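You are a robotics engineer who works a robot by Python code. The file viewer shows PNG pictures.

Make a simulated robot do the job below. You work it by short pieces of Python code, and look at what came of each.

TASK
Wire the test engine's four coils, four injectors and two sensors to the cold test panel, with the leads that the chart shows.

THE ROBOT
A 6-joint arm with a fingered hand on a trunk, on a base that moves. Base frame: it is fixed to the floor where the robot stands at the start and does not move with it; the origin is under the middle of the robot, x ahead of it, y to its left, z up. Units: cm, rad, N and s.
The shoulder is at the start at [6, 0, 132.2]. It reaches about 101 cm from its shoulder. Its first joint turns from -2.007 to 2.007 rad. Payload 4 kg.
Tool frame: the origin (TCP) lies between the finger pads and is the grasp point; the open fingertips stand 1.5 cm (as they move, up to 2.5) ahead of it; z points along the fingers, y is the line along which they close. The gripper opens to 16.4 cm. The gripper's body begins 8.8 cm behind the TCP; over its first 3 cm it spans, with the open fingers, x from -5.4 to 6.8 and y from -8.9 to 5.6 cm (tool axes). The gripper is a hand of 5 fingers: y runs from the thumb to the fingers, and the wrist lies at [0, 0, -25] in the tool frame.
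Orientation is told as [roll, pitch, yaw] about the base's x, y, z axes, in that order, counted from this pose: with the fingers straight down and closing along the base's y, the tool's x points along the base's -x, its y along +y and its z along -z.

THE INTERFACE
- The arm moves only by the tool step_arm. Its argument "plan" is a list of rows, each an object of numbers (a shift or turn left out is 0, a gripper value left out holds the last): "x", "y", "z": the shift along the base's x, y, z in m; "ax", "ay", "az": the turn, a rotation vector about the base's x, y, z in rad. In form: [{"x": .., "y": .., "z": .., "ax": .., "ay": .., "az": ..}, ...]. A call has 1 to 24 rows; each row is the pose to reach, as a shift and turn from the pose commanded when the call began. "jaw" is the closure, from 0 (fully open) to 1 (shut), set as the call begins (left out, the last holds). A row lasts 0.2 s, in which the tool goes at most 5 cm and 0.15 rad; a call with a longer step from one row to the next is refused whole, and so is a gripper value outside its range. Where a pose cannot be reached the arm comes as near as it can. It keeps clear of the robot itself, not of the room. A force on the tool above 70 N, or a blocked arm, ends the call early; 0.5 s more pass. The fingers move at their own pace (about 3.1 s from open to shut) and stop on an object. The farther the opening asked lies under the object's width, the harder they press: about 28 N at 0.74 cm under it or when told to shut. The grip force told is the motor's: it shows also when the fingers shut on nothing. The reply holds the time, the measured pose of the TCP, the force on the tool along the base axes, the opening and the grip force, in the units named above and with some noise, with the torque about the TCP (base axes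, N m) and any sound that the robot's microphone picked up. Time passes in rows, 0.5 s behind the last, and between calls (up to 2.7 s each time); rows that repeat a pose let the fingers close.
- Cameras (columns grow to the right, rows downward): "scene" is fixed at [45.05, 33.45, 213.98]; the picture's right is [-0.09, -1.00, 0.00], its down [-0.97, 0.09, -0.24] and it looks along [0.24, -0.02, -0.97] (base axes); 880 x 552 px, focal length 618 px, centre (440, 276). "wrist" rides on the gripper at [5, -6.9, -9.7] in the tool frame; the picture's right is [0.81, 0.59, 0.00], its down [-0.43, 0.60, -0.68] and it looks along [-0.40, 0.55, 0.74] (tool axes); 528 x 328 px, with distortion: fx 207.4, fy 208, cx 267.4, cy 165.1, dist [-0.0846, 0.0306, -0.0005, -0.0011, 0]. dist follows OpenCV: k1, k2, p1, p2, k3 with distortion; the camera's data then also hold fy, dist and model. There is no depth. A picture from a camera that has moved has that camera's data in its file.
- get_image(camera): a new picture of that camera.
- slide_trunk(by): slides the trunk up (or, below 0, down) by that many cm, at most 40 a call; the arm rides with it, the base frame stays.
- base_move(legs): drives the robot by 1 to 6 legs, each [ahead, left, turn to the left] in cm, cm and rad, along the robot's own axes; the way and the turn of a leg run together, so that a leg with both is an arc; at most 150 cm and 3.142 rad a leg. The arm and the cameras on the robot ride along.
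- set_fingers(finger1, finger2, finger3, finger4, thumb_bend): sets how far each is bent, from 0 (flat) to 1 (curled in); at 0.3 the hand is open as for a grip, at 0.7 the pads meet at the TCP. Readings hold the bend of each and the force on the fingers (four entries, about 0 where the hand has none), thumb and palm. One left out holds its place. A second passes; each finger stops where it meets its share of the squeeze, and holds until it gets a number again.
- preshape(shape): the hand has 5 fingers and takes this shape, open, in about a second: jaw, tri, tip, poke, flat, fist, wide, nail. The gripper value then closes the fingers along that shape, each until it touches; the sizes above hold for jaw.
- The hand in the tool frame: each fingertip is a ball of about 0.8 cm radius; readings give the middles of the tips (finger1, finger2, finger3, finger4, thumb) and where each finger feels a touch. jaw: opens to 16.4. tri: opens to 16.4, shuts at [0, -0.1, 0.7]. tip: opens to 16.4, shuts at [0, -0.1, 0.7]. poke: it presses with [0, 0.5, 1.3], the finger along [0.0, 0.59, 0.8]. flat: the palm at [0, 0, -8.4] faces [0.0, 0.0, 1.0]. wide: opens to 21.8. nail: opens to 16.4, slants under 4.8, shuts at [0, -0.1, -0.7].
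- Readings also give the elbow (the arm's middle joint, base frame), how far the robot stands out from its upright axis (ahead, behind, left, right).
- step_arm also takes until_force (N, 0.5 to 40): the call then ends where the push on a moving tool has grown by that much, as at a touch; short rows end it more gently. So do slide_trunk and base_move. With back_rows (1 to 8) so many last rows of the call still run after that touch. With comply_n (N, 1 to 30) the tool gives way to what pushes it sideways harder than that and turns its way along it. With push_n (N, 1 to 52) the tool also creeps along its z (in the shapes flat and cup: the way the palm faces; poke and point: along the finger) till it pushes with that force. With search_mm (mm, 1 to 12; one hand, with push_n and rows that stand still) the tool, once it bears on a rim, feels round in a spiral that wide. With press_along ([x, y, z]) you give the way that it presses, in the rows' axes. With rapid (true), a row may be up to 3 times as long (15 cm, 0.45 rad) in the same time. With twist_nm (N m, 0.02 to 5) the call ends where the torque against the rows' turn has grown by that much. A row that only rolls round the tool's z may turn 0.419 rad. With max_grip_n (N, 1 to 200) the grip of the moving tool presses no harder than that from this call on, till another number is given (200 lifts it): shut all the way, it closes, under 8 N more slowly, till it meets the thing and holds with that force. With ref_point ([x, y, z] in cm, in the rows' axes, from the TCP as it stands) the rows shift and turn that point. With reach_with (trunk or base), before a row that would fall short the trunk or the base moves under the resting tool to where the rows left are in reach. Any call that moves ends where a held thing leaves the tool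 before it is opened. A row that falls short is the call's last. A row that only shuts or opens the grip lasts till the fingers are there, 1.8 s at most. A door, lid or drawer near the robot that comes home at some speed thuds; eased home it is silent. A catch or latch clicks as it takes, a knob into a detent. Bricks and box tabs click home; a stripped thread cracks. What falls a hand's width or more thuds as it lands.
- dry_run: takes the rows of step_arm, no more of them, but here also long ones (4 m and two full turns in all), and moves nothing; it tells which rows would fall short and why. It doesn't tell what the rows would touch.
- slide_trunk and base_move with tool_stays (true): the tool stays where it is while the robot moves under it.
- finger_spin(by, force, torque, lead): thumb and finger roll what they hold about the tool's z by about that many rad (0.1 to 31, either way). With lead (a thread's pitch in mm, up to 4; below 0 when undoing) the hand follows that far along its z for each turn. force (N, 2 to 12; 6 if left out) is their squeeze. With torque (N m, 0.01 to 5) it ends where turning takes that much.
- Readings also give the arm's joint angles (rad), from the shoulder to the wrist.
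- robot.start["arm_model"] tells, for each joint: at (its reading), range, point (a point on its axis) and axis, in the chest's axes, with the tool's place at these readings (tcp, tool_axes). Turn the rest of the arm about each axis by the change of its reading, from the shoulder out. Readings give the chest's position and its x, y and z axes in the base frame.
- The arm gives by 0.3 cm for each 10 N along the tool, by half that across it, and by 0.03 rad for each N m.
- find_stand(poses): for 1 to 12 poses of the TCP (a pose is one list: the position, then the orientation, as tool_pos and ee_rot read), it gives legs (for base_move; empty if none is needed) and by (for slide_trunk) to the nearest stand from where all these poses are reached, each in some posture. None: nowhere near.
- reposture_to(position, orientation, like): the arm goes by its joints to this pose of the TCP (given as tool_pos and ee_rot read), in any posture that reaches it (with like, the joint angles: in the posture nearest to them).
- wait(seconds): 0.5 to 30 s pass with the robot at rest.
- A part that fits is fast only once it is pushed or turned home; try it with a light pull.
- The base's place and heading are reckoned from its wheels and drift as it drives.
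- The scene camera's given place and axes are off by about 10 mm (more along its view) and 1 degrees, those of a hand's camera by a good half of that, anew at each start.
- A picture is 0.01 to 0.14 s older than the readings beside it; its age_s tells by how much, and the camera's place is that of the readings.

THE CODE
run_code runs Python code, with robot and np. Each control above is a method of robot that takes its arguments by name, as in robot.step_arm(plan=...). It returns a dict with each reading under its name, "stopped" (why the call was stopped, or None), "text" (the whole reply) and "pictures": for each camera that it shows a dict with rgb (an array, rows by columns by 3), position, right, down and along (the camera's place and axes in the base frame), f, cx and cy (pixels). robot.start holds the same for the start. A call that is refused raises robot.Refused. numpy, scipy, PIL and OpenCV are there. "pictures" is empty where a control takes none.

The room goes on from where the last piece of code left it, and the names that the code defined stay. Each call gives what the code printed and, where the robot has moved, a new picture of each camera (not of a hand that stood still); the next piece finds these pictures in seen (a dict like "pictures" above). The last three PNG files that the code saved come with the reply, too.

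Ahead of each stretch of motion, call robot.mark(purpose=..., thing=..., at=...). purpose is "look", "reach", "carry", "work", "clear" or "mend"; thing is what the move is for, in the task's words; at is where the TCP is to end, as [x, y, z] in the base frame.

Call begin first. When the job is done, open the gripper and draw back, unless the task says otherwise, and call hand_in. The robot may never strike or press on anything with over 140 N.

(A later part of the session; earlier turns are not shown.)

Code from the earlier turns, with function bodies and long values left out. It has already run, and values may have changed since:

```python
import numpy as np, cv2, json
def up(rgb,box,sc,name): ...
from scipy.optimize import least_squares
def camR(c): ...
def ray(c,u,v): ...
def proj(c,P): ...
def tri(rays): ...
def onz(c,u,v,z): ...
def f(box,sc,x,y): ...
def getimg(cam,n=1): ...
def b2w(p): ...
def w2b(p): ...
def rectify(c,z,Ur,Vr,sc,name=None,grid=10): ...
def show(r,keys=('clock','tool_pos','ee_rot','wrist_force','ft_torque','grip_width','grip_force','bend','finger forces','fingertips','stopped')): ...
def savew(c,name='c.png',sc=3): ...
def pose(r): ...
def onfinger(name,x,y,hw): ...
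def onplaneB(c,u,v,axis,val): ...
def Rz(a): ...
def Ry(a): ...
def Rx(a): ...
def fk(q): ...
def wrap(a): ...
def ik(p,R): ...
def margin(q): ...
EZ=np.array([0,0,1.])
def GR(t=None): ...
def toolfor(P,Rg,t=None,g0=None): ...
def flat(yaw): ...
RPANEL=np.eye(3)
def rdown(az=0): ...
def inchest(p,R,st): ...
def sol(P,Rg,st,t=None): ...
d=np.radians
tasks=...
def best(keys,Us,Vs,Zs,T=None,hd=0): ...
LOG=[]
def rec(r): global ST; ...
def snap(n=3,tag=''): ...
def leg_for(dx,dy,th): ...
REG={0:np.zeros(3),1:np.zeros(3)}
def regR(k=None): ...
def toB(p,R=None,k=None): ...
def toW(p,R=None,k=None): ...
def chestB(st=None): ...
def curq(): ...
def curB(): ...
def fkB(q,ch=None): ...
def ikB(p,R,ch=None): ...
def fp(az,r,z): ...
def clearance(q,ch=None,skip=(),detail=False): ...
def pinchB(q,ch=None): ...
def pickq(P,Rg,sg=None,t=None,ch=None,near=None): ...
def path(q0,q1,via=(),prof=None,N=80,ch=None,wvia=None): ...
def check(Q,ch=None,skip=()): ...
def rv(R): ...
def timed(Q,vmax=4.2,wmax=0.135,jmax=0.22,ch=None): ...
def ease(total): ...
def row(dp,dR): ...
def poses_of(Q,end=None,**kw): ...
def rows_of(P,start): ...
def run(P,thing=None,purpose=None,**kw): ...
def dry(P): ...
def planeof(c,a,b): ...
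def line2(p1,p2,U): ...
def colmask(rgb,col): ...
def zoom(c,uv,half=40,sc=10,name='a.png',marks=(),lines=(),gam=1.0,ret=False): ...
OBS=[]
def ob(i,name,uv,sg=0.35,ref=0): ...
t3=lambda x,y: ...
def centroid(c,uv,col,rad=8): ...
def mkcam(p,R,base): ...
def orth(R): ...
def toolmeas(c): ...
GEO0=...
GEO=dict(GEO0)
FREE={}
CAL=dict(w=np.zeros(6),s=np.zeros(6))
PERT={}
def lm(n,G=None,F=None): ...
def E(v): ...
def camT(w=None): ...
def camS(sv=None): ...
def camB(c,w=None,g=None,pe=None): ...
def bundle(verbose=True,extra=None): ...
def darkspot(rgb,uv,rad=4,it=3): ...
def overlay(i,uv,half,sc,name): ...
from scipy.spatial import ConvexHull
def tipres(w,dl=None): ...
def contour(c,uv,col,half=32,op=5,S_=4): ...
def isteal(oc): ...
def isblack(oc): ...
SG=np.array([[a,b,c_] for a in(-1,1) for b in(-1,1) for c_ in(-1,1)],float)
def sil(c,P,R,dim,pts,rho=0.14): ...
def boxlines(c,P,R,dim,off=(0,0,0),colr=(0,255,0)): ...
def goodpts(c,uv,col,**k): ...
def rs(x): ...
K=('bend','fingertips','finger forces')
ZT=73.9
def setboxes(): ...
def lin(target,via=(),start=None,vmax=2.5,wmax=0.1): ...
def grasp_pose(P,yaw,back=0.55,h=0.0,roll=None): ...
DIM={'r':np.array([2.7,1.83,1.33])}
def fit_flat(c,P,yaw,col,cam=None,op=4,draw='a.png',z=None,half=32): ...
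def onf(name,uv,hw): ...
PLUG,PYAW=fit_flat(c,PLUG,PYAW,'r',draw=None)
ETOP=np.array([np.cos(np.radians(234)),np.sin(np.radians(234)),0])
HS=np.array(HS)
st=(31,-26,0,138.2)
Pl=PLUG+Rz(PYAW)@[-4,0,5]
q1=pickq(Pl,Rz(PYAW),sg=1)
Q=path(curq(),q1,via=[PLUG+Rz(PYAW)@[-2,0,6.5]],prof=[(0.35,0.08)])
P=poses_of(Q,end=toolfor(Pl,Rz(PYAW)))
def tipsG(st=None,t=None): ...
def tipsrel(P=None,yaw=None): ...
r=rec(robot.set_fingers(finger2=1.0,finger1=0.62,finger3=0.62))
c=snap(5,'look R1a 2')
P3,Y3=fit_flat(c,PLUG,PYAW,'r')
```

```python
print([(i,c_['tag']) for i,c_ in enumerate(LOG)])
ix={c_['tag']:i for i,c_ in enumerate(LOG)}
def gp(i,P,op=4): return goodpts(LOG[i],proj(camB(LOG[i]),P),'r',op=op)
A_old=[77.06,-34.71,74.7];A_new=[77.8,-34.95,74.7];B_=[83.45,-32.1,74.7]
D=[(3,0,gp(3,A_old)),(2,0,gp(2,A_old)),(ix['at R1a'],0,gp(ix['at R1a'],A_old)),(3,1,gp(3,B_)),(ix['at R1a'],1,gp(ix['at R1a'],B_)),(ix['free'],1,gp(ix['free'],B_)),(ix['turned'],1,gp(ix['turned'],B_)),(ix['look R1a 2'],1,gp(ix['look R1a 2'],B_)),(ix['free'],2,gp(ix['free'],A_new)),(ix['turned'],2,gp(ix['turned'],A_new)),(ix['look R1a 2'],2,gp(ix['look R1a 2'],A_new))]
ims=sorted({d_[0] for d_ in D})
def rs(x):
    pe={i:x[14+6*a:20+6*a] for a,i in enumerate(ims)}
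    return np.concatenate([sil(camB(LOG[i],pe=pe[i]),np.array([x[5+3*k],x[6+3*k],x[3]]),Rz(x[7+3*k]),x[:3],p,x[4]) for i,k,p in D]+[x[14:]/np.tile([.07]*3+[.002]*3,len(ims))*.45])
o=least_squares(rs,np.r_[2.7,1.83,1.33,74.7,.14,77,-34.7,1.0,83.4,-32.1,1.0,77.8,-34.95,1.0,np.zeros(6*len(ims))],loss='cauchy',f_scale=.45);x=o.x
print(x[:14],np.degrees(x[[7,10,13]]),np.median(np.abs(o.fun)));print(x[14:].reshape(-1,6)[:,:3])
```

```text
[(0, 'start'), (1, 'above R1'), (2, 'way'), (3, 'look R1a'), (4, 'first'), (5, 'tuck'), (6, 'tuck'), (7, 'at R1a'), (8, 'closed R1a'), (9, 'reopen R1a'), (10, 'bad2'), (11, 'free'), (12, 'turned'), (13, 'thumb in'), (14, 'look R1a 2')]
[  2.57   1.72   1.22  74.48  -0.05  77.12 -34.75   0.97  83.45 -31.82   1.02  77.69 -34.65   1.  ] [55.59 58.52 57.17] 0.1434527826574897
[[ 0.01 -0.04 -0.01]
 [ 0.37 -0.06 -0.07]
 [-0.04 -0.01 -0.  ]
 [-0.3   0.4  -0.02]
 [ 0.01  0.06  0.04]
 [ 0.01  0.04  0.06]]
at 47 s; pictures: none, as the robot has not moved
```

```python
DIM['r']=np.array([2.6,1.76,1.25])
def sil(c,P,R,dim,pts,rho=0.04):
    V=proj(c,P+(SG*(np.array(dim)/2-rho))@R.T);h=V[ConvexHull(V).vertices];a=h;b=np.roll(h,-1,0);e=b-a
    rel=pts[:,None]-a[None];t=np.clip((rel*e).sum(2)/(e*e).sum(1),0,1);dist=np.linalg.norm(rel-t[...,None]*e,axis=2).min(1)
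    ins=(e[None,:,0]*rel[...,1]-e[None,:,1]*rel[...,0]>0).all(1)
    return np.where(ins,-dist,dist)-rho*c['f']/((P-c['position'])@c['along'])
ZT=73.95
PLUG,PYAW=fit_flat(c,P3,Y3,'r',draw=None)
def grasp_pose(P,yaw,back=0.6,h=1.0):
    mid,Tg=tipsG();roll=-0.5*np.arctan2(Tg[2,2]-Tg[0,2],Tg[2,1]-Tg[0,1])
    return toolfor(np.array([P[0],P[1],ZT+h])-back*Rz(yaw)[:,0],Rz(yaw)@Rx(roll),g0=mid)
def descend(thing,back=0.6,lift=0.1):
    tg=grasp_pose(PLUG,PYAW,back,h=1.6);p1,R1=tg
    P=lin(tg,via=[p1+Rz(PYAW)@[-0.7,0,1.3]],vmax=2.0)
    r=run(P,thing,"reach")
    p0,R0=curB();e=p1-p0
    P=[(p1+[0,0,-z_],R1) for z_ in(0.2,0.4,0.55,0.7,0.85,1.0)];P.append((P[-1][0]+[0,0,lift],R1))
    r=rec(robot.step_arm(plan=rows_of(P,curB()),until_force=2.0,back_rows=1));show(r,K+('wrist_force',));return tipsrel()
descend("red lead for coil 4")
c=snap(4,'at R1a 2');P5,Y5=fit_flat(c,PLUG,PYAW,'r');tipsrel(P5,Y5)
```

```text
flat fit [ 77.68 -34.75  74.53] yaw 57.2 n 83 med 0.17
bend [0.62, 0.8, 0.62, 0.91, 1.0]
fingertips [[2.22, -0.81, 0.77], [-0.32, -0.5, -1.12], [-1.47, 1.87, 0.73], [1.6, 0.47, -3.14], [0.0, 2.97, -4.68]]
finger forces [0.1, 0.0, 0.0, 0.0, 0.1, 0.1]
wrist_force [0.4, 0.8, -0.9]
>> joints allow a turn about the tool's z of: [2.269, -3.491]
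>> a touch in row 5; it went on from row 7
>> stopped in row 7: the held thing left the tool; the commanded pose is now the measured one
tips f1,f3 (fwd,left,above table) [[-0.31, -2.48, 1.0], [-0.33, 2.08, 1.04]]
flat fit [ 77.67 -34.75  74.53] yaw 57.0 n 30 med 0.1
tips f1,f3 (fwd,left,above table) [[-0.29, -2.49, 1.0], [-0.33, 2.07, 1.04]]
at 51 s; pictures: scene, wrist, a.png
```

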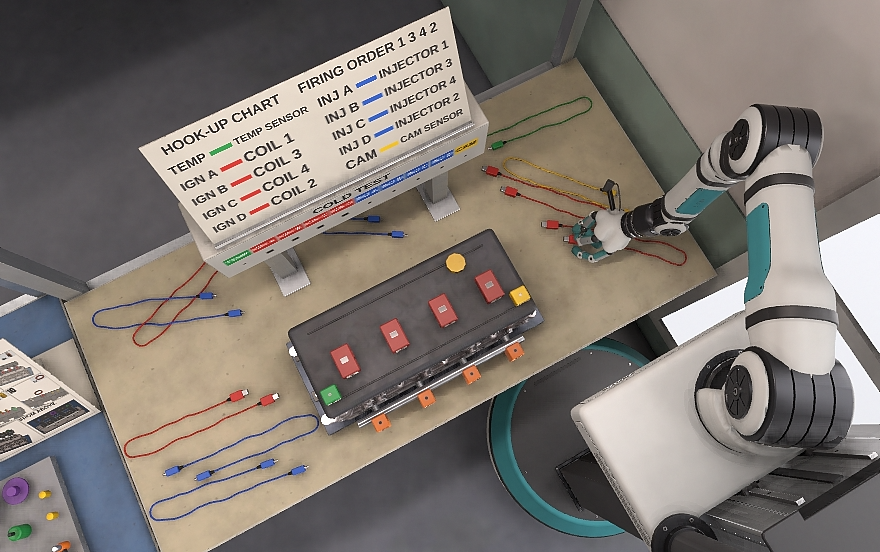

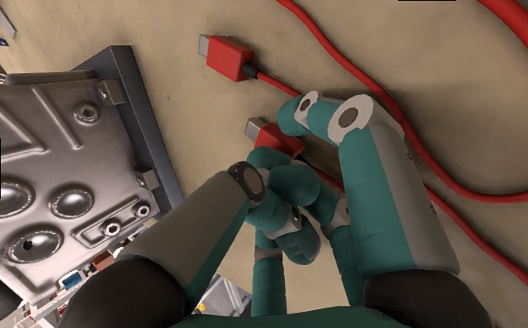

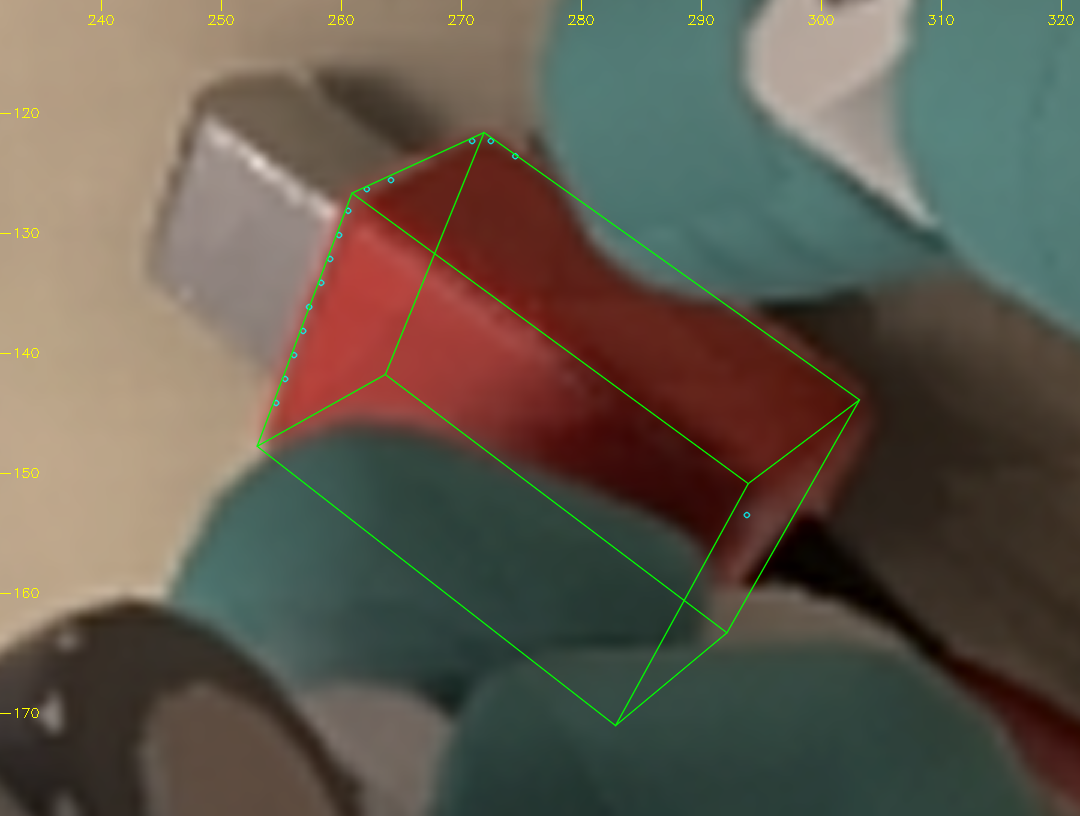

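```python
r=rec(robot.set_fingers(finger1=0.7,finger3=0.7));show(r,K+('wrist_force','grip_force'));tipsrel()
c=snap(4,'closed 2');zoom(c,(272,140),(60,45),12,'a.png',gam=.8,lines=boxlines(camB(c),PLUG,Rz(PYAW),DIM['r']))
```

```text
bend [0.64, 0.8, 0.64, 0.91, 1.0]
fingertips [[1.45, -0.63, 1.09], [-0.34, -0.51, -1.1], [-0.99, 1.21, 1.14], [1.6, 0.47, -3.14], [0.0, 2.97, -4.68]]
finger forces [6.5, 0.0, 7.7, 0.0, 0.0, 0.1]
wrist_force [-1.2, -2.9, 4.5]
grip_force 7.3
>> mean force: [-0.15, -1.14, 1.79]
>> touch: [[1.0, -0.16, 1.12], -, [-0.59, 1.03, 1.24], -, -]
tips f1,f3 (fwd,left,above table) [[-0.01, -1.85, 1.18], [-0.02, 1.2, 1.11]]
at 52 s; pictures: scene, wrist, a.png
```

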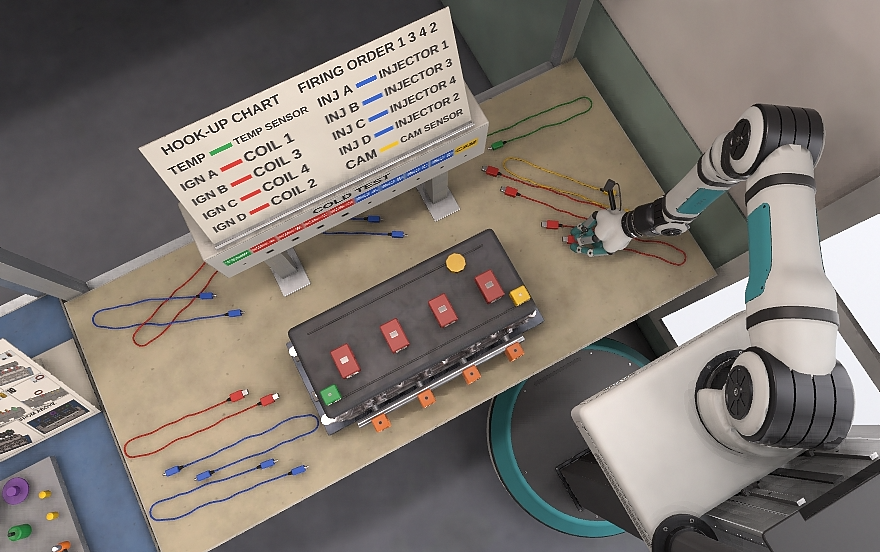

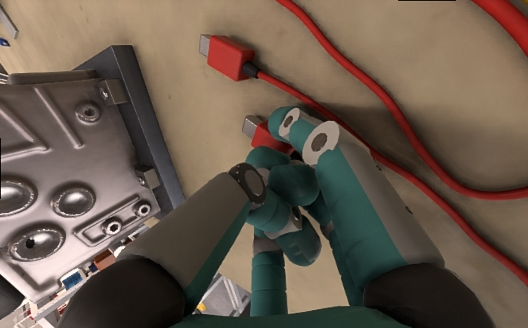

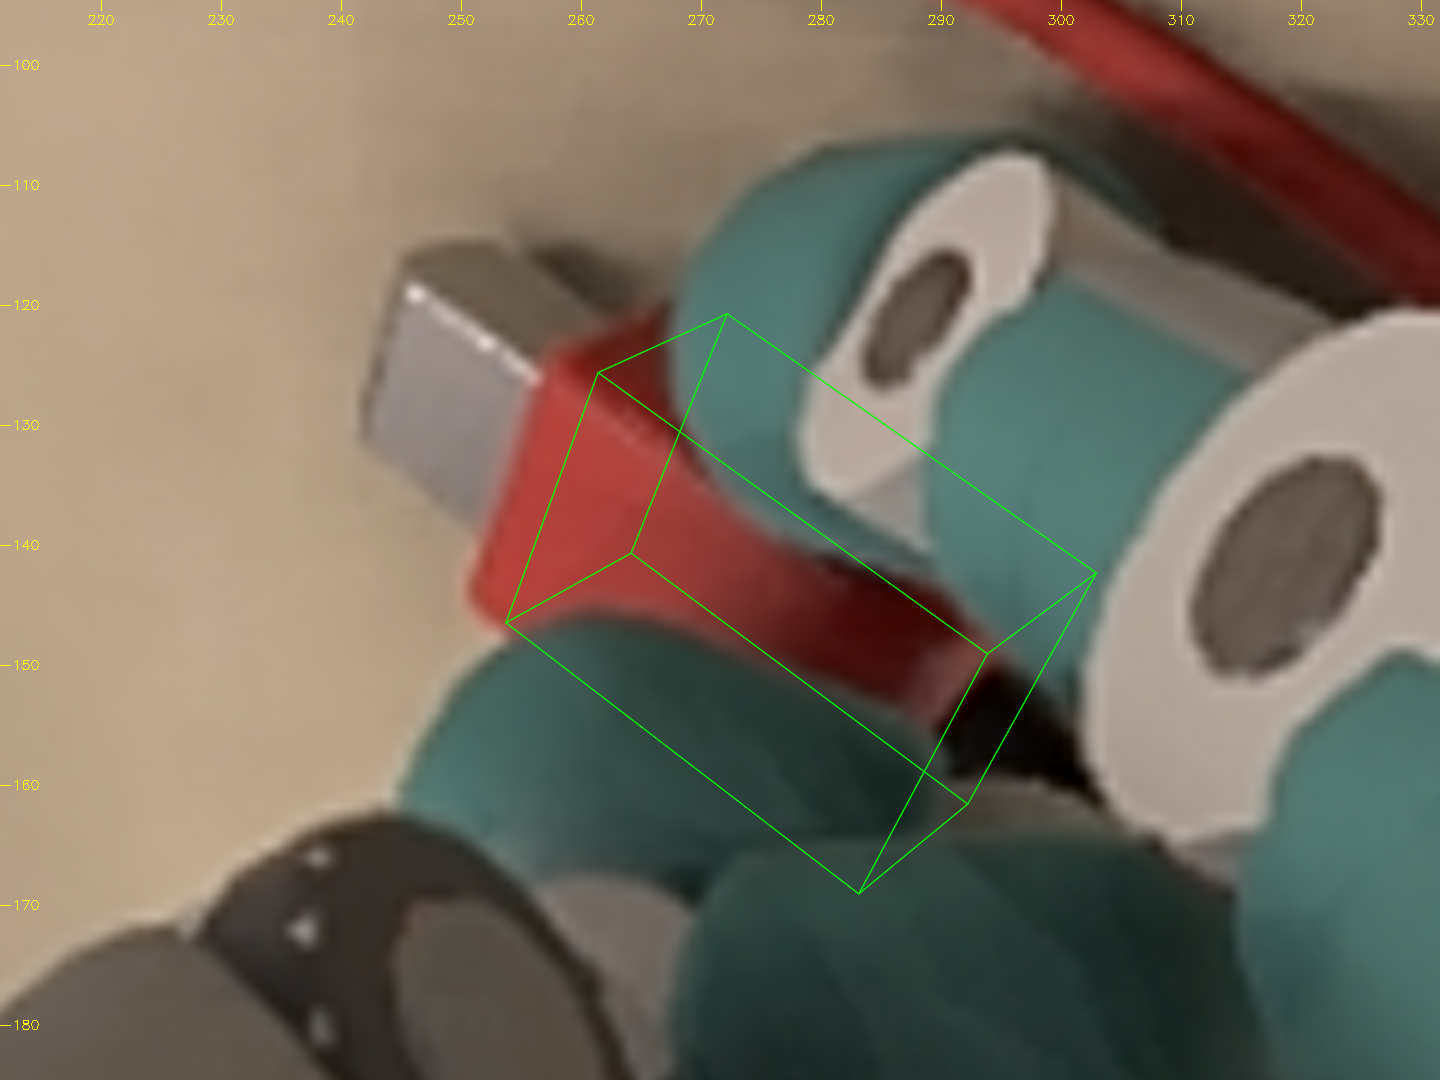

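```python
G0=np.array(tipsG()[0]);print(G0);G0=-0.4*ETOP+1.1*EZ
Pt=lm('c4')+[0,0,2.5+3.5]
q1=pickq(Pt,rdown(),sg=-1);print(curq(),q1)
p0=pinchB(curq())
Q=path(curq(),q1,via=[p0+[0,0,7],[76,-29,97],[74.5,-17,105.5]],prof=[(0.15,0.02),(0.85,0.95)]);check(Q,skip=('table',));check(Q[8:])
P=poses_of(Q,end=toolfor(Pt,rdown()));print(len(P));dry(P)
print([np.round(fkB(q)[3]).tolist() for q in Q[::16]])
```

```text
[0.23 0.29 1.11]
[0.61 1.5  1.65 1.55 0.65 0.62] [-0.84  0.87  2.51  0.74 -1.09  0.83]
clear (5.53, 'coil4', 10) at 80 | mid (6.95, 'coil4', 0) at 76 | margin -0.05 at 63 | min|j6| 0.0 maxdq 0.04
clear (4.27, 'table', 4) at 0 | mid (6.38, 'table', 4) at 4 | margin -0.05 at 55 | min|j6| 0.0 maxdq 0.04
22
would fall short: row 17, 18, 19, 20 (row 17: joint 3 at its end (1 is at the shoulder); short by 0.8 cm and 0.052 rad; another posture of the arm reaches the last pose; with reach_with the robot looks for a place from which the rows are in reach)
fingertips at the last pose, as now bent (base frame): [[70.4, 22.2, 102.0], [68.8, 19.9, 102.5], [71.5, 19.4, 102.0], [68.0, 20.7, 105.3], [68.4, 17.9, 107.2]]
[[69.0, -48.0, 96.0], [71.0, -47.0, 106.0], [74.0, -34.0, 119.0], [65.0, -17.0, 124.0], [55.0, -12.0, 123.0], [53.0, -8.0, 118.0]]
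at 52 s; pictures: scene, wrist
```

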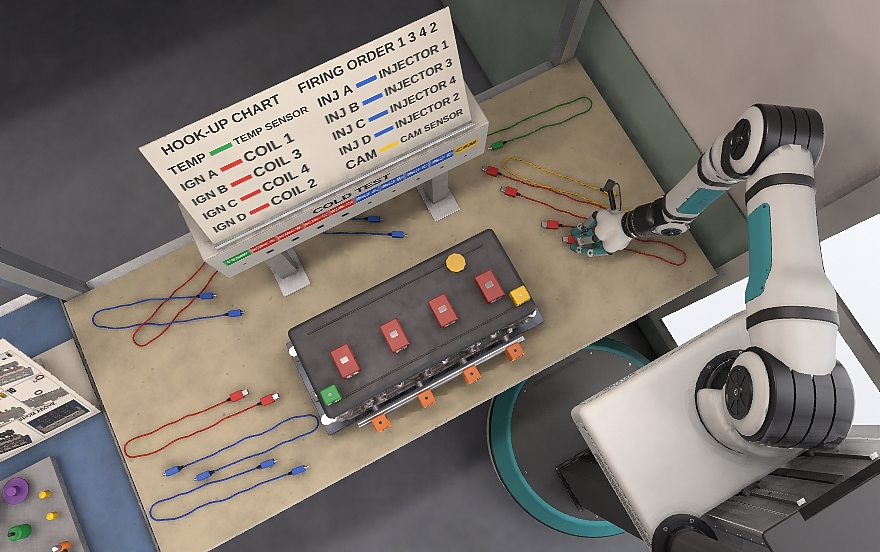

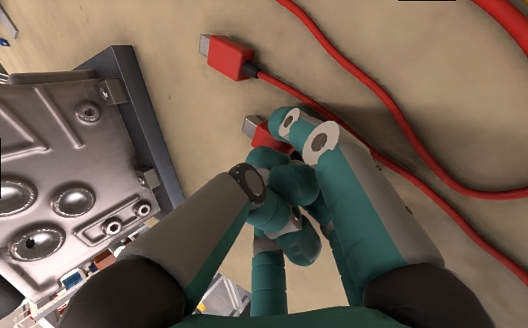

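```python
def mk(P,yaw): return (np.array([P[0],P[1],ZT+1.1]),Rz(d(yaw)))
def socket(n):
    if n[0]=='p': return lm(n),RPANEL
    return lm(n),rdown()
def spose(n,dist): P_,Rg=socket(n);return P_-Rg[:,0]*dist,Rg
tasks={'R1b':mk([83.4,-32],58),'R2a':mk([95.5,-27.6],47),'R2b':mk([102.3,-26.1],46),'Ya':mk([84,-48.7],-137),'Yb':mk([77.3,-49.8],-137),'out':mk([75,-40],-90),
 'c4':spose('c4',7),'c3':spose('c3',7),'cam':spose('cam',7),'pC':spose('pIGNC',1.5),'pB':spose('pIGNB',1.5),'pCAM':spose('pCAM',6)}
for st in [(31,-26,0,138),(31,-26,0,145),(26,-26,0,138),(24,-26,0,134),(22,-24,0,134),(22,-24,0,128),(20,-22,0,130)]:
    print(st,{k:round(max([margin(q) for q in sol(*tasks[k],st)]+[-1]),2) for k in tasks})
```

```text
(31, -26, 0, 138) {'R1b': 0.77, 'R2a': 0.85, 'R2b': 0.88, 'Ya': 0.33, 'Yb': 0.52, 'out': 0.77, 'c4': 0.05, 'c3': 0.26, 'cam': -0.08, 'pC': 0.94, 'pB': 0.86, 'pCAM': 0.25}
(31, -26, 0, 145) {'R1b': 0.77, 'R2a': 0.85, 'R2b': 0.61, 'Ya': -1, 'Yb': 0.47, 'out': 0.77, 'c4': 0.19, 'c3': 0.39, 'cam': 0.08, 'pC': 0.96, 'pB': 0.89, 'pCAM': 0.37}
(26, -26, 0, 138) {'R1b': 0.77, 'R2a': 0.86, 'R2b': 0.66, 'Ya': -1, 'Yb': 0.39, 'out': 0.76, 'c4': 0.14, 'c3': 0.34, 'cam': -0.01, 'pC': 0.92, 'pB': 0.83, 'pCAM': 0.3}
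(24, -26, 0, 134) {'R1b': 0.77, 'R2a': 0.86, 'R2b': 0.71, 'Ya': -1, 'Yb': 0.35, 'out': 0.75, 'c4': 0.11, 'c3': 0.32, 'cam': -0.04, 'pC': 0.89, 'pB': 0.78, 'pCAM': 0.56}
(22, -24, 0, 134) {'R1b': 0.75, 'R2a': 0.83, 'R2b': 0.46, 'Ya': -1, 'Yb': 0.28, 'out': 0.75, 'c4': 0.13, 'c3': 0.31, 'cam': -0.03, 'pC': 0.91, 'pB': 0.8, 'pCAM': 0.53}
(22, -24, 0, 128) {'R1b': 0.74, 'R2a': 0.83, 'R2b': 0.79, 'Ya': 0.01, 'Yb': 0.31, 'out': 0.74, 'c4': 0.06, 'c3': 0.25, 'cam': -0.11, 'pC': 0.85, 'pB': 0.75, 'pCAM': 0.62}
(20, -22, 0, 130) {'R1b': 0.72, 'R2a': 0.79, 'R2b': 0.42, 'Ya': -1, 'Yb': 0.23, 'out': 0.74, 'c4': 0.1, 'c3': 0.27, 'cam': -0.06, 'pC': 0.89, 'pB': 0.79, 'pCAM': 0.68}
at 52 s; pictures: none, as the robot has not moved
```

```python
def drytest(P,dch=(0,0,0)):
    idx=np.unique(np.linspace(0,len(P)-1,min(24,len(P))).round().astype(int))
    t=robot.dry_run(plan=rows_of([(P[i][0]-np.array(dch),P[i][1]) for i in idx],curB()))['text'].split('\n')[0];print(dch,t[:260])
c0,C0=chestB()
for dch in [(0,0,7),(-5,0,7),(-7,0,3),(-9,0,0)]:
    ch=(c0+dch,C0);qa=pickq(p0+[0,0,7],Rz(PYAW),sg=1,ch=ch);qb=pickq(Pt,rdown(),sg=-1,ch=ch)
    Q=path(qa,qb,via=[[76,-29,96],[75.5,-17,103.5]],prof=[(0.5,0.4)],ch=ch);check(Q,ch)
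    PP=[fkB(q,ch)[:2] for q in Q[::4]]+[toolfor(*spose('c4',x_)) for x_ in(4,1.2)]
    drytest(PP,dch)
```

```text
clear (5.53, 'coil4', 10) at 80 | mid (6.11, 'coil4', 0) at 76 | margin 0.18 at 71 | min|j6| 0.01 maxdq 0.03
(0, 0, 7) every row is in reach
clear (5.53, 'coil4', 10) at 80 | mid (6.14, 'coil4', 0) at 76 | margin 0.26 at 72 | min|j6| 0.01 maxdq 0.03
(-5, 0, 7) every row is in reach
clear (5.53, 'coil4', 10) at 80 | mid (6.18, 'coil4', 0) at 76 | margin 0.22 at 74 | min|j6| 0.01 maxdq 0.03
(-7, 0, 3) every row is in reach
clear (5.53, 'coil4', 10) at 80 | mid (6.21, 'coil4', 0) at 76 | margin 0.21 at 75 | min|j6| 0.0 maxdq 0.03
(-9, 0, 0) every row is in reach
at 52 s; pictures: scene, wrist
```

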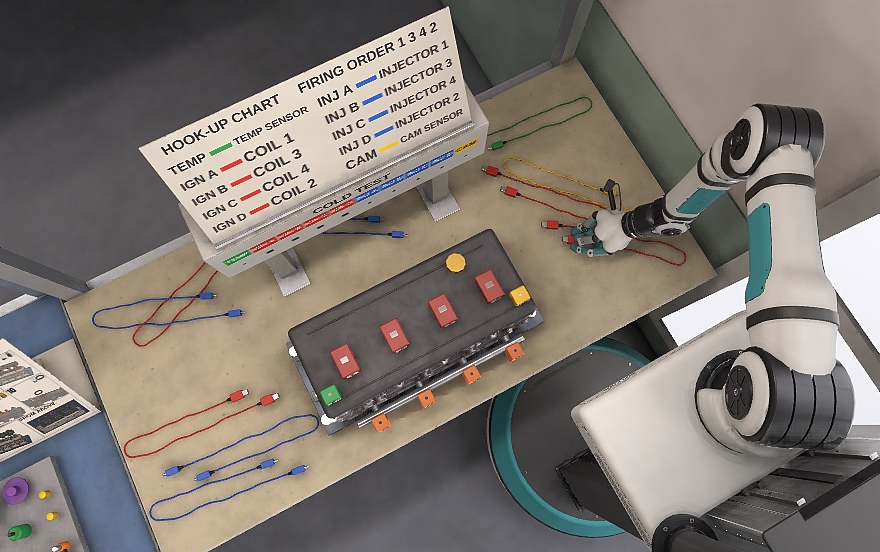

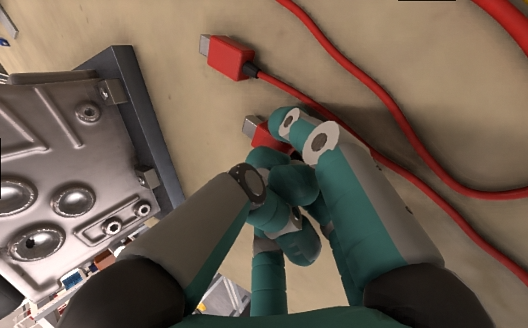

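```python
robot.mark(purpose="carry",thing="red lead's plug to coil 4",at=[float(v) for v in toW(toolfor(Pt,rdown())[0])])
cprev=c;pg,Rg_=curB();PinT=Rg_.T@(PLUG-pg);RinT=Rg_.T@Rz(PYAW)
r=rec(robot.slide_trunk(by=7));show(r,K+('wrist_force','grip_force','chest position','stopped'))
c=snap(4,'lifted');zoom(c,(272,140),(60,45),12,'a.png',gam=.8,lines=boxlines(camT(),PinT,RinT,DIM['r']))
```

```text
bend [0.64, 0.8, 0.63, 0.92, 1.0]
fingertips [[1.57, -0.47, 1.17], [-0.3, -0.61, -1.09], [-0.93, 1.37, 1.17], [1.6, 0.47, -3.14], [-0.05, 2.96, -4.73]]
finger forces [5.7, 0.1, 5.6, 0.0, 0.0, 0.0]
wrist_force [-0.8, 0.2, 0.7]
grip_force 5.4
chest position [38.47, -12.02, 145.01]
stopped None
>> touch: [[1.07, -0.06, 1.11], -, [-0.37, 1.01, 1.13], -, -]
at 53 s; pictures: scene, wrist, a.png
```

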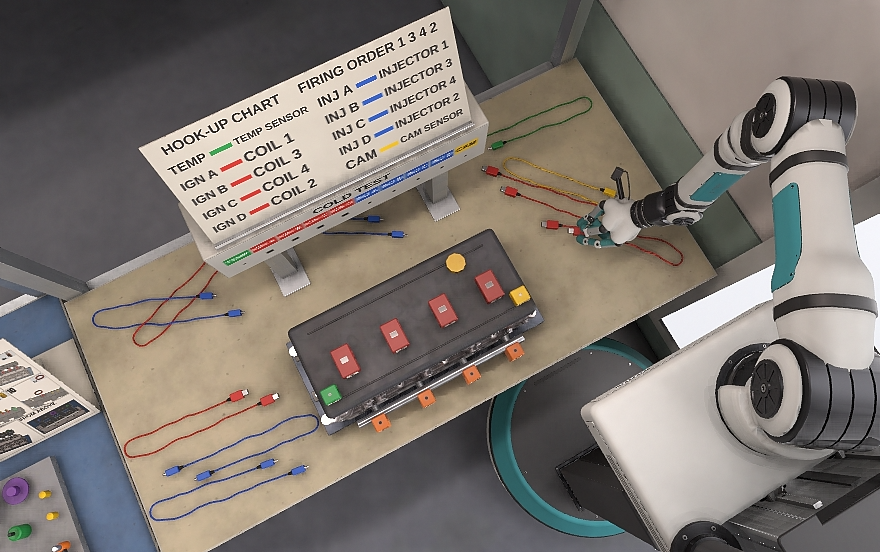

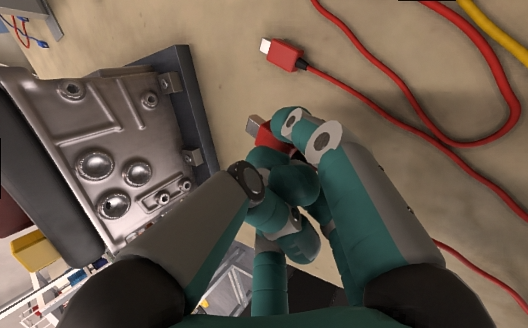

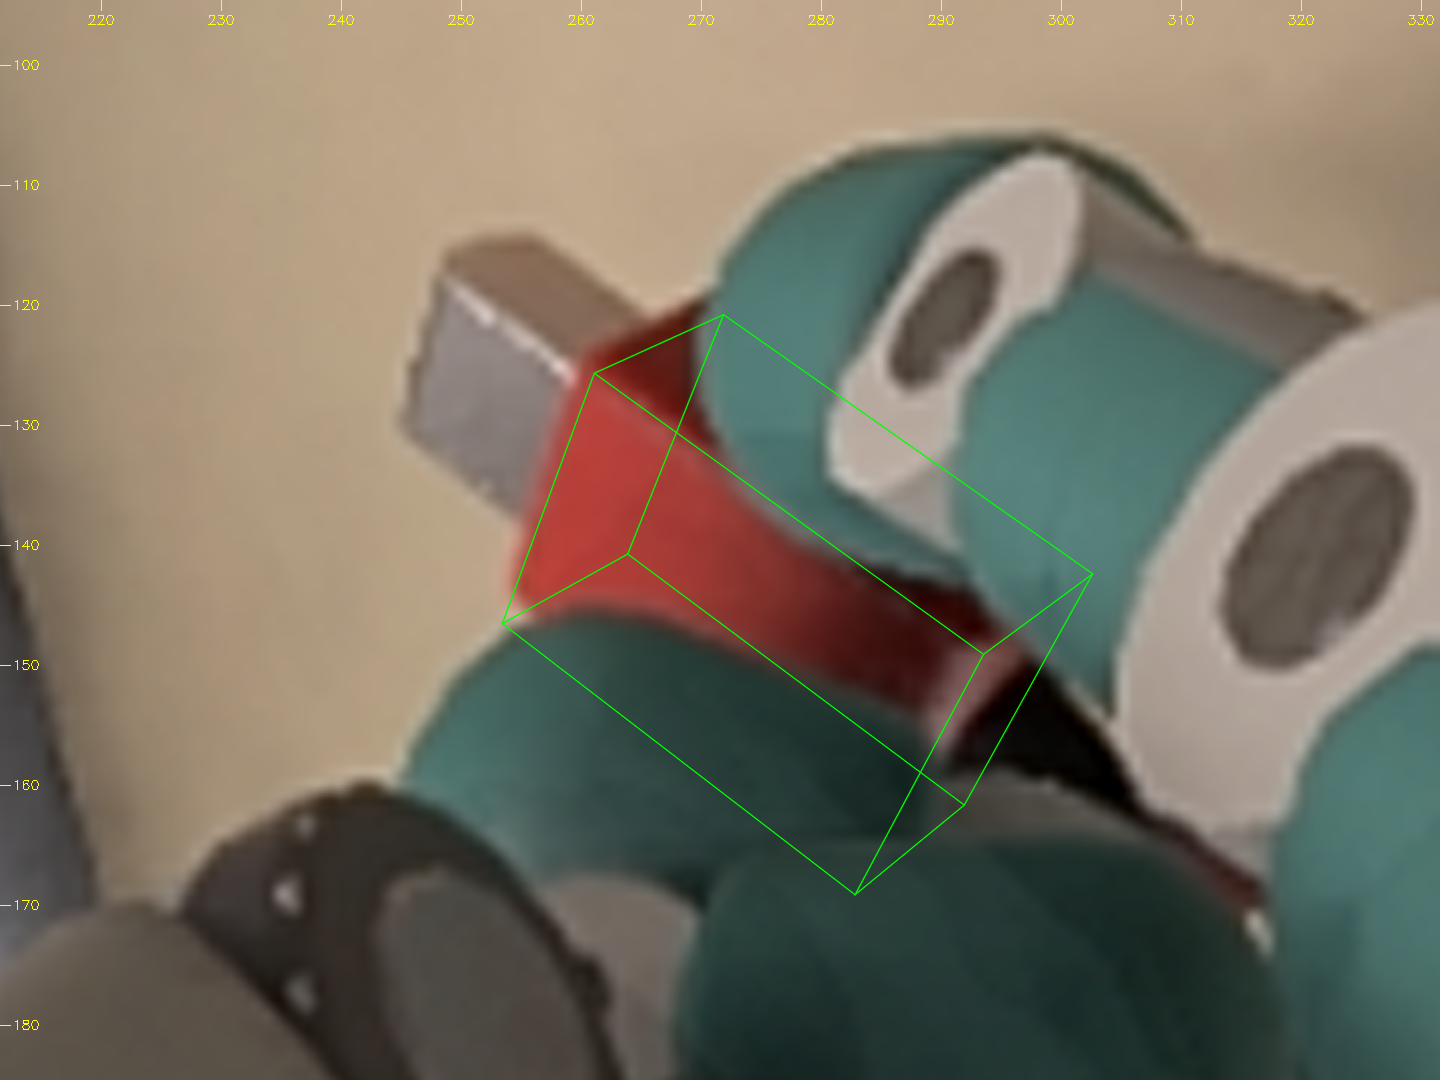

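```python
G0=np.array(tipsG()[0])
Pt=lm('c4')+[0,0,2.5+3.0]
q1=pickq(Pt,rdown(),sg=-1)
Q=path(curq(),q1,via=[[76.5,-29,96],[75.5,-17,103.5]],prof=[(0.5,0.42)]);check(Q)
P=poses_of(Q,end=toolfor(Pt,rdown()));print(len(P))
r=run(P,"red lead's plug to coil 4","carry");show(r,K+('wrist_force','grip_force','joint angles','stopped'))
print(q1,curB()[0]-P[-1][0],rv(curB()[1]@P[-1][1].T))
c=snap(5,'over c4');savew(c,'c.png');zoom(c,(255,120),(60,45),12,'a.png',gam=.8,marks=[proj(camB(c),lm('c4'))],lines=boxlines(camT(),PinT,RinT,DIM['r']))
```

```text
clear (4.95, 'coil4', 10) at 80 | mid (5.72, 'coil4', 0) at 76 | margin 0.18 at 69 | min|j6| 0.01 maxdq 0.03
21
bend [0.64, 0.81, 0.63, 0.92, 1.0]
fingertips [[1.57, -0.47, 1.17], [-0.3, -0.61, -1.09], [-0.93, 1.37, 1.17], [1.72, 0.5, -3.09], [0.04, 3.11, -4.77]]
finger forces [5.4, 0.0, 5.4, 0.0, 0.0, 0.0]
wrist_force [0.1, -0.9, -0.9]
grip_force 5.6
joint angles [-0.841, 1.133, 0.0, 2.36, 0.705, -1.178, 0.915]
stopped None
>> touch: [[1.04, -0.16, 1.08], -, [-0.44, 0.93, 1.1], -, -]
>> joints allow a turn about the tool's z of: [2.094, -3.84]
[-0.85  1.13  2.35  0.71 -1.17  0.91] [-0.02  0.09  0.09] [-0.  0.  0.]
at 59 s; pictures: scene, wrist, c.png, a.png
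```

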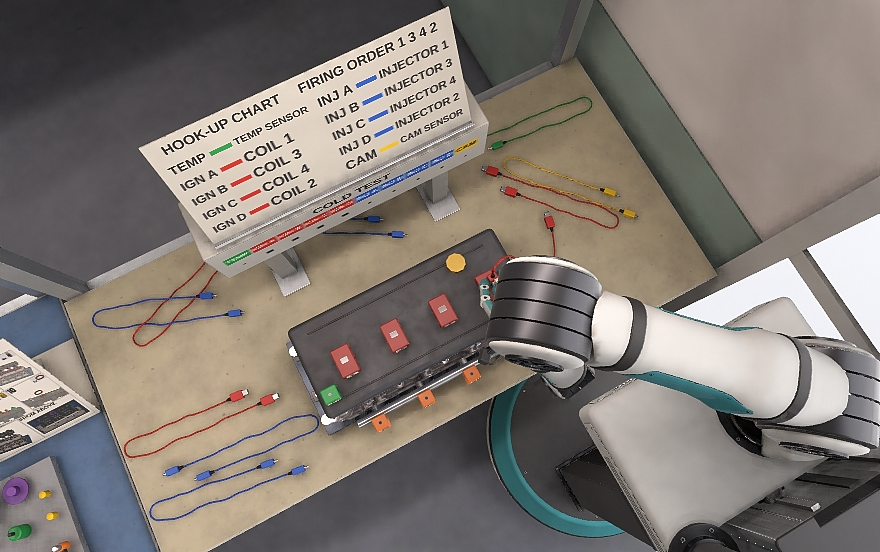

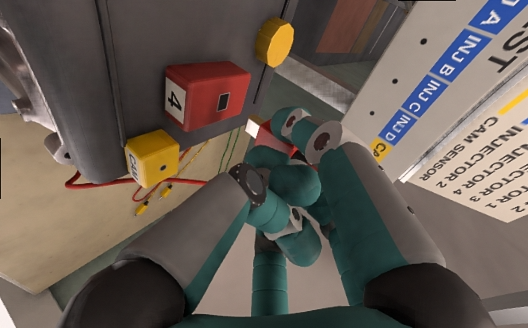

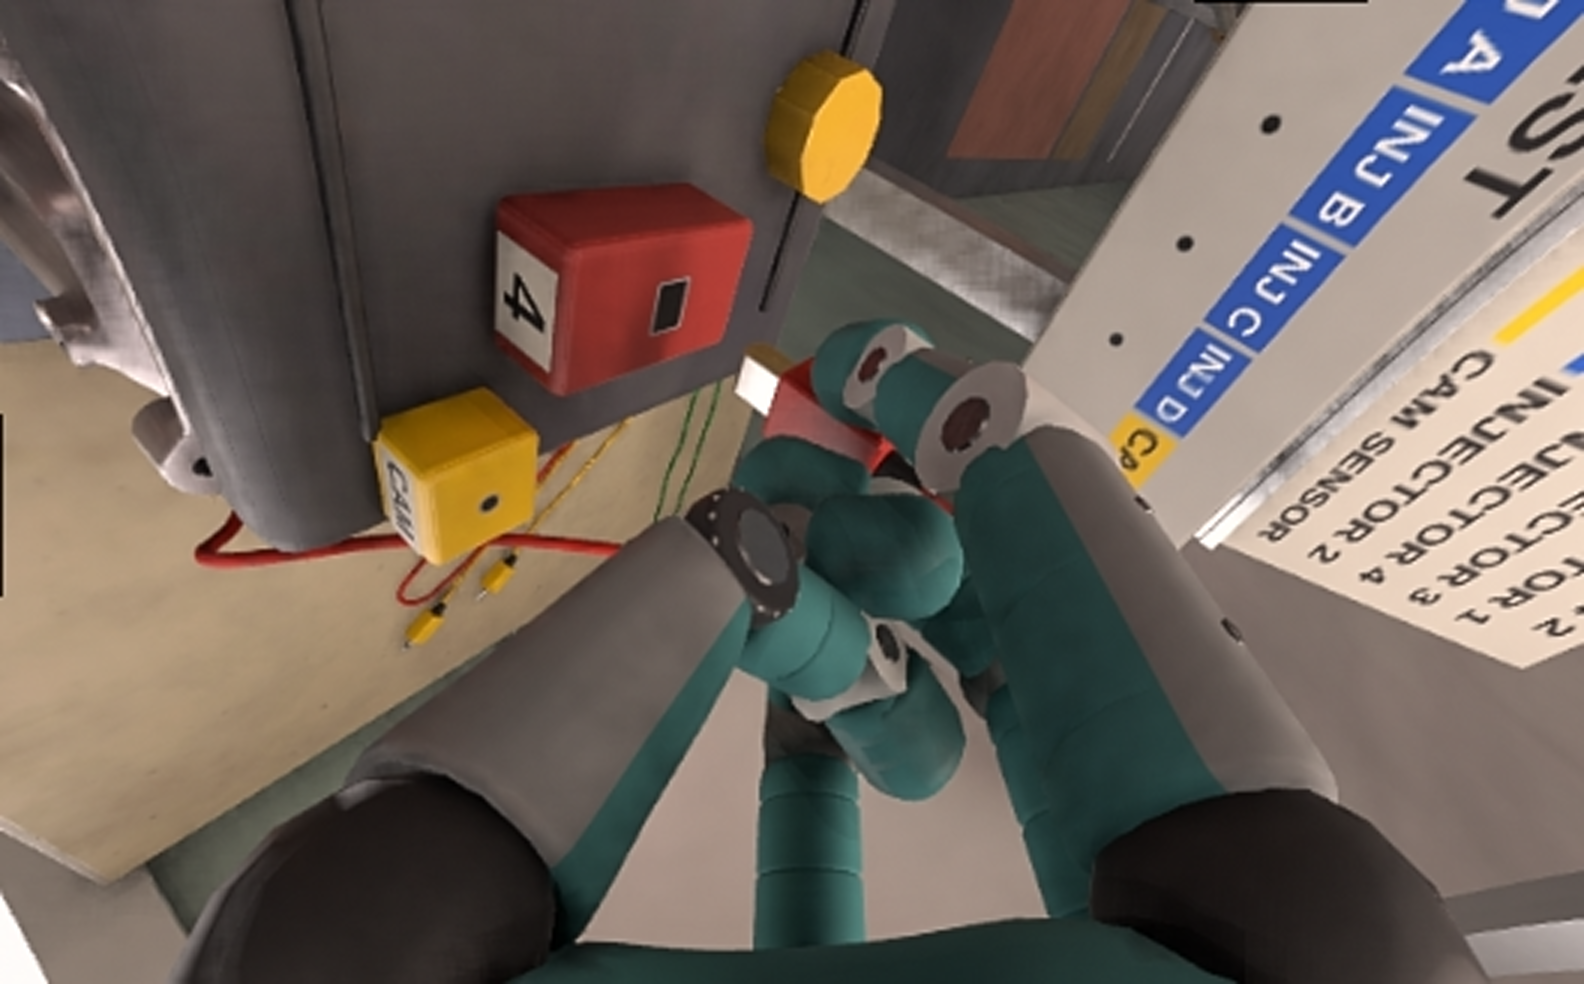

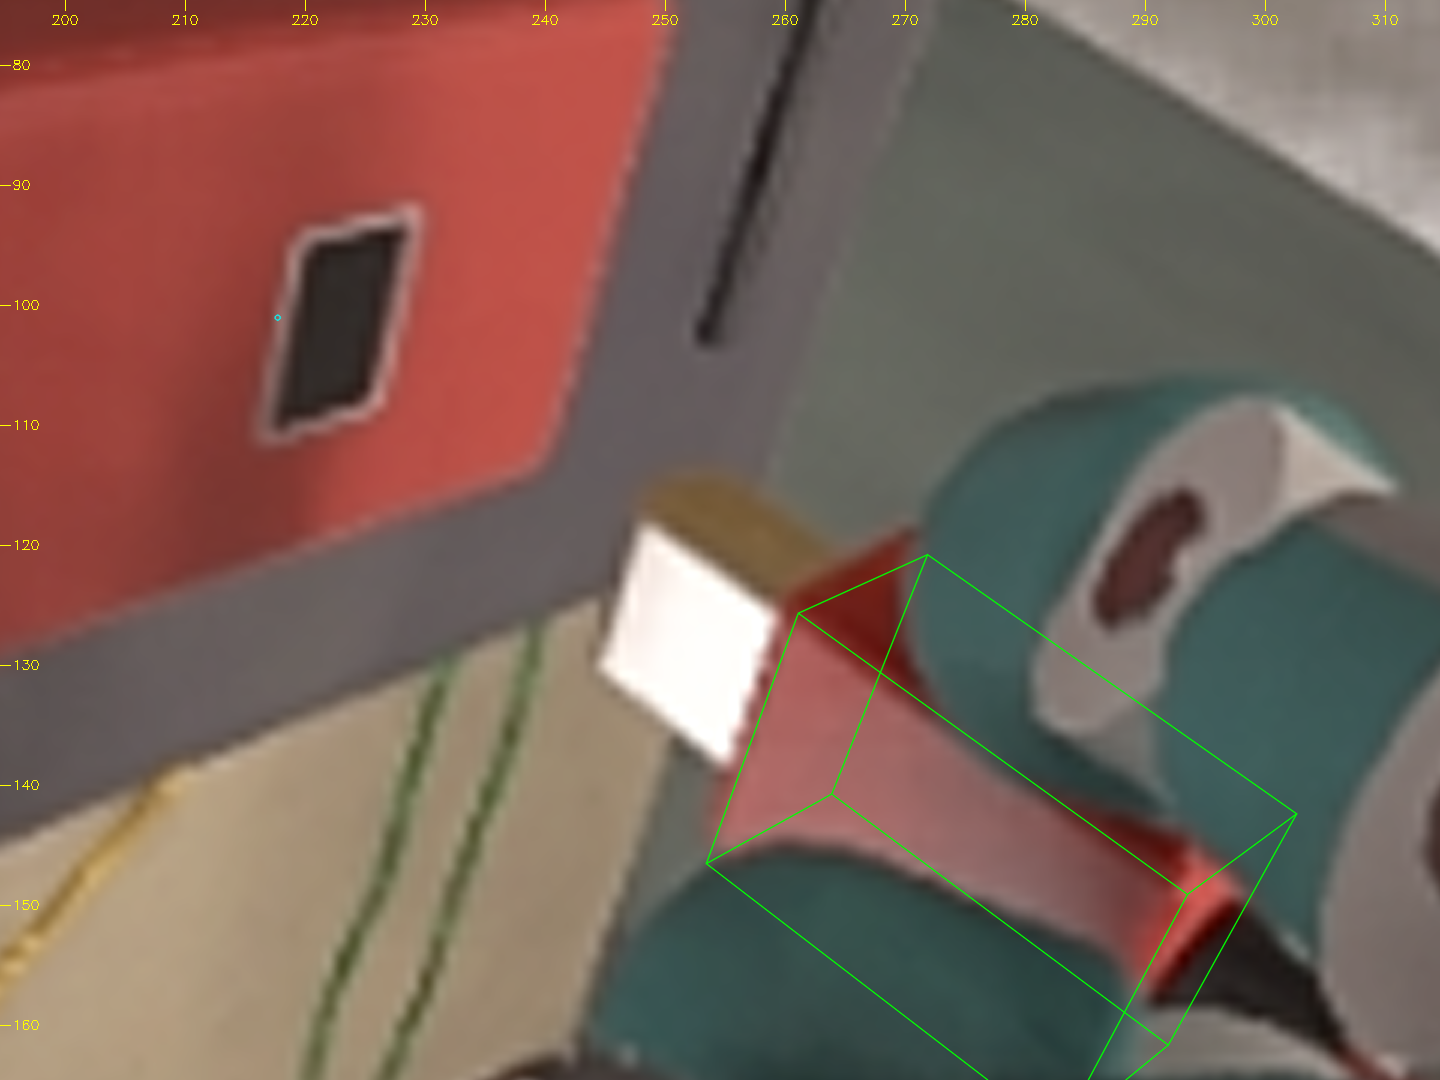

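```python
i=len(LOG)-1
print(ob(i,'c4',(222.8,101.4),.3),ob(i,'cam',t3(490,502),.3,4),ob(i,'pCAM',t3(1116,339),.3,4),ob(i,'pINJD',t3(1185,243),.3,4),ob(i,'pINJC',t3(1270,124),.3,5))
ob(14,'r2',centroid(LOG[14],(232,41),'r'),1.0);ob(14,'footL',t3(100,105),1.5) if False else None
import inspect
PSIG=np.r_[[.13]*3,[.003]*3]
def bundle(verbose=True,extra=tipres):
    imgs=sorted({o[0] for o in OBS if o[0]!='S'});stands=sorted({LOG[i]['stand'] for i in imgs});gk=list(GEO0)
    for o in OBS:
        if lm(o[1]) is None:
            FREE[o[1]]=tri([ray(camS() if q[0]=='S' else camB(LOG[q[0]]),*q[2]) for q in OBS if q[1]==o[1]])[0]
    fk_=list(FREE);byimg={i:[o for o in OBS if o[0]==i] for i in imgs+['S']}
    x0=np.concatenate([CAL['w'],CAL['s'],[GEO[k] for k in gk]]+[REG[k] for k in stands]+[PERT.get(i,np.zeros(6)) for i in imgs]+[FREE[k] for k in fk_])
    def un(x):
        w,sv=x[:6],x[6:12];j=12;G=dict(zip(gk,x[j:j+len(gk)]));j+=len(gk)
        g={k:x[j+3*a:j+3*a+3] for a,k in enumerate(stands)};j+=3*len(stands)
        pe={k:x[j+6*a:j+6*a+6] for a,k in enumerate(imgs)};j+=6*len(imgs)
        return w,sv,G,g,pe,{k:x[j+3*a:j+3*a+3] for a,k in enumerate(fk_)}
    def res(x,rep=False):
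        w,sv,G,g,pe,F=un(x);out=[]
        for i,L in byimg.items():
            c=camS(sv) if i=='S' else camB(LOG[i],w,g[LOG[i]['stand']],pe[i])
            e=proj(c,np.array([lm(o[1],G,F) for o in L]))-np.array([o[2] for o in L]);sg=np.array([o[3] for o in L])[:,None]
            out.append((e/sg).ravel())
            if rep: print(i,'rms %.2f'%np.sqrt((e**2).mean()),np.round(pe[i][:3],2) if i!='S' else '',[(o[1],np.round(v,1).tolist()) for o,v in zip(L,e) if np.abs(v).max()>2*o[3]])
        out+=[w/np.r_[[.5]*3,[.009]*3],sv/np.r_[1.5,1.5,2.,[.018]*3],[(G['Uc']-74.2)/.01,(G['Vc']+7.9)/.01,G['yawp']/.004,(G['Ut']-G['Us'])/.1]]
        out+=[g[k]/[3,3,.03] for k in stands]+[pe[i]/PSIG for i in imgs]
        if extra: out.append(extra(w))
        return np.concatenate(out)
    o=least_squares(res,x0,loss='soft_l1',f_scale=2.,x_scale='jac',max_nfev=25);w,sv,G,g,pe,F=un(o.x)
    CAL['w'],CAL['s']=w.copy(),sv.copy();GEO.update(G);REG.update({k:v.copy() for k,v in g.items()});PERT.update(pe);FREE.update(F)
    if verbose: res(o.x,True)
    print('wrist',np.round(w,3).tolist(),'scene',np.round(sv,3).tolist());print({k:round(float(v),3) for k,v in G.items()});print({k:np.round(v,4).tolist() for k,v in g.items()})
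bundle()
cb=camB(c,pe=PERT[i])
print([onz(cb,*uv,GEO['Zc'])-lm('c4') for uv in [(219.8,94.6),(228.4,93.0),(225.8,107.8),(217.3,110.3)]])
print([onz(cb,*t3(*uv),GEO['Zc'])-lm('c4') for uv in [(565,250),(752,218),(725,341),(555,396)]])
zoom(c,(262,130),(24,22),28,'a.png',gam=.8)
zoom(LOG[i-1],(262,130),(24,22),28,'b.png',gam=.8)
```

```text
[222.8 101.4] [162.7  167.38] [371.64 112.74] [394.48  80.85] [423.14  41.07]
1 rms 0.33 [ 0.08 -0.13  0.08] []
2 rms 0.18 [-0.16  0.08 -0.01] []
3 rms 0.22 [-0.06  0.24  0.  ] []
4 rms 0.47 [ 0.  -0.   0.1] [('pIGND', [-0.0, -0.7]), ('cam', [0.5, -0.9]), ('c4', [-0.2, 1.3]), ('c3', [0.2, 1.0]), ('c2', [0.1, 0.9])]
14 rms 0.11 [0.02 0.02 0.02] []
18 rms 0.44 [ 0.12 -0.19 -0.26] [('pCAM', [0.5, -0.6]), ('pINJD', [-0.3, 0.8])]
S rms 0.28  [('cam', [-0.2, 0.8]), ('c4', [1.2, -0.5])]
wrist [-0.632, 0.325, 0.263, -0.013, 0.003, -0.016] scene [0.554, 0.334, 3.086, 0.001, 0.007, 0.004]
{'Up': 97.699, 'Vp': -14.478, 'dVp': 5.212, 'Zp': 104.915, 'yawp': -0.0, 'Uc': 74.2, 'Vc': -7.9, 'dVc': 10.749, 'Zc': 96.776, 'Ui': 60.858, 'Vi': -7.817, 'Zi': 85.262, 'Us': 69.519, 'Vcam': -12.227, 'Vtemp': 29.762, 'Zs': 95.794, 'Ut': 69.567}
{0: [0.6496, -0.564, 0.0037], 1: [0.8373, 0.3954, -0.0021]}
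[array([-0.27,  0.61,  0.  ]), array([0.53, 0.43, 0.  ]), array([ 0.39, -0.75,  0.  ]), array([-0.43, -0.59,  0.  ])]
[array([-2.64,  2.25,  0.  ]), array([2.59, 1.36, 0.  ]), array([ 2.29, -2.17,  0.  ]), array([-3.17, -0.96,  0.  ])]
at 59 s; pictures: a.png, b.png
```

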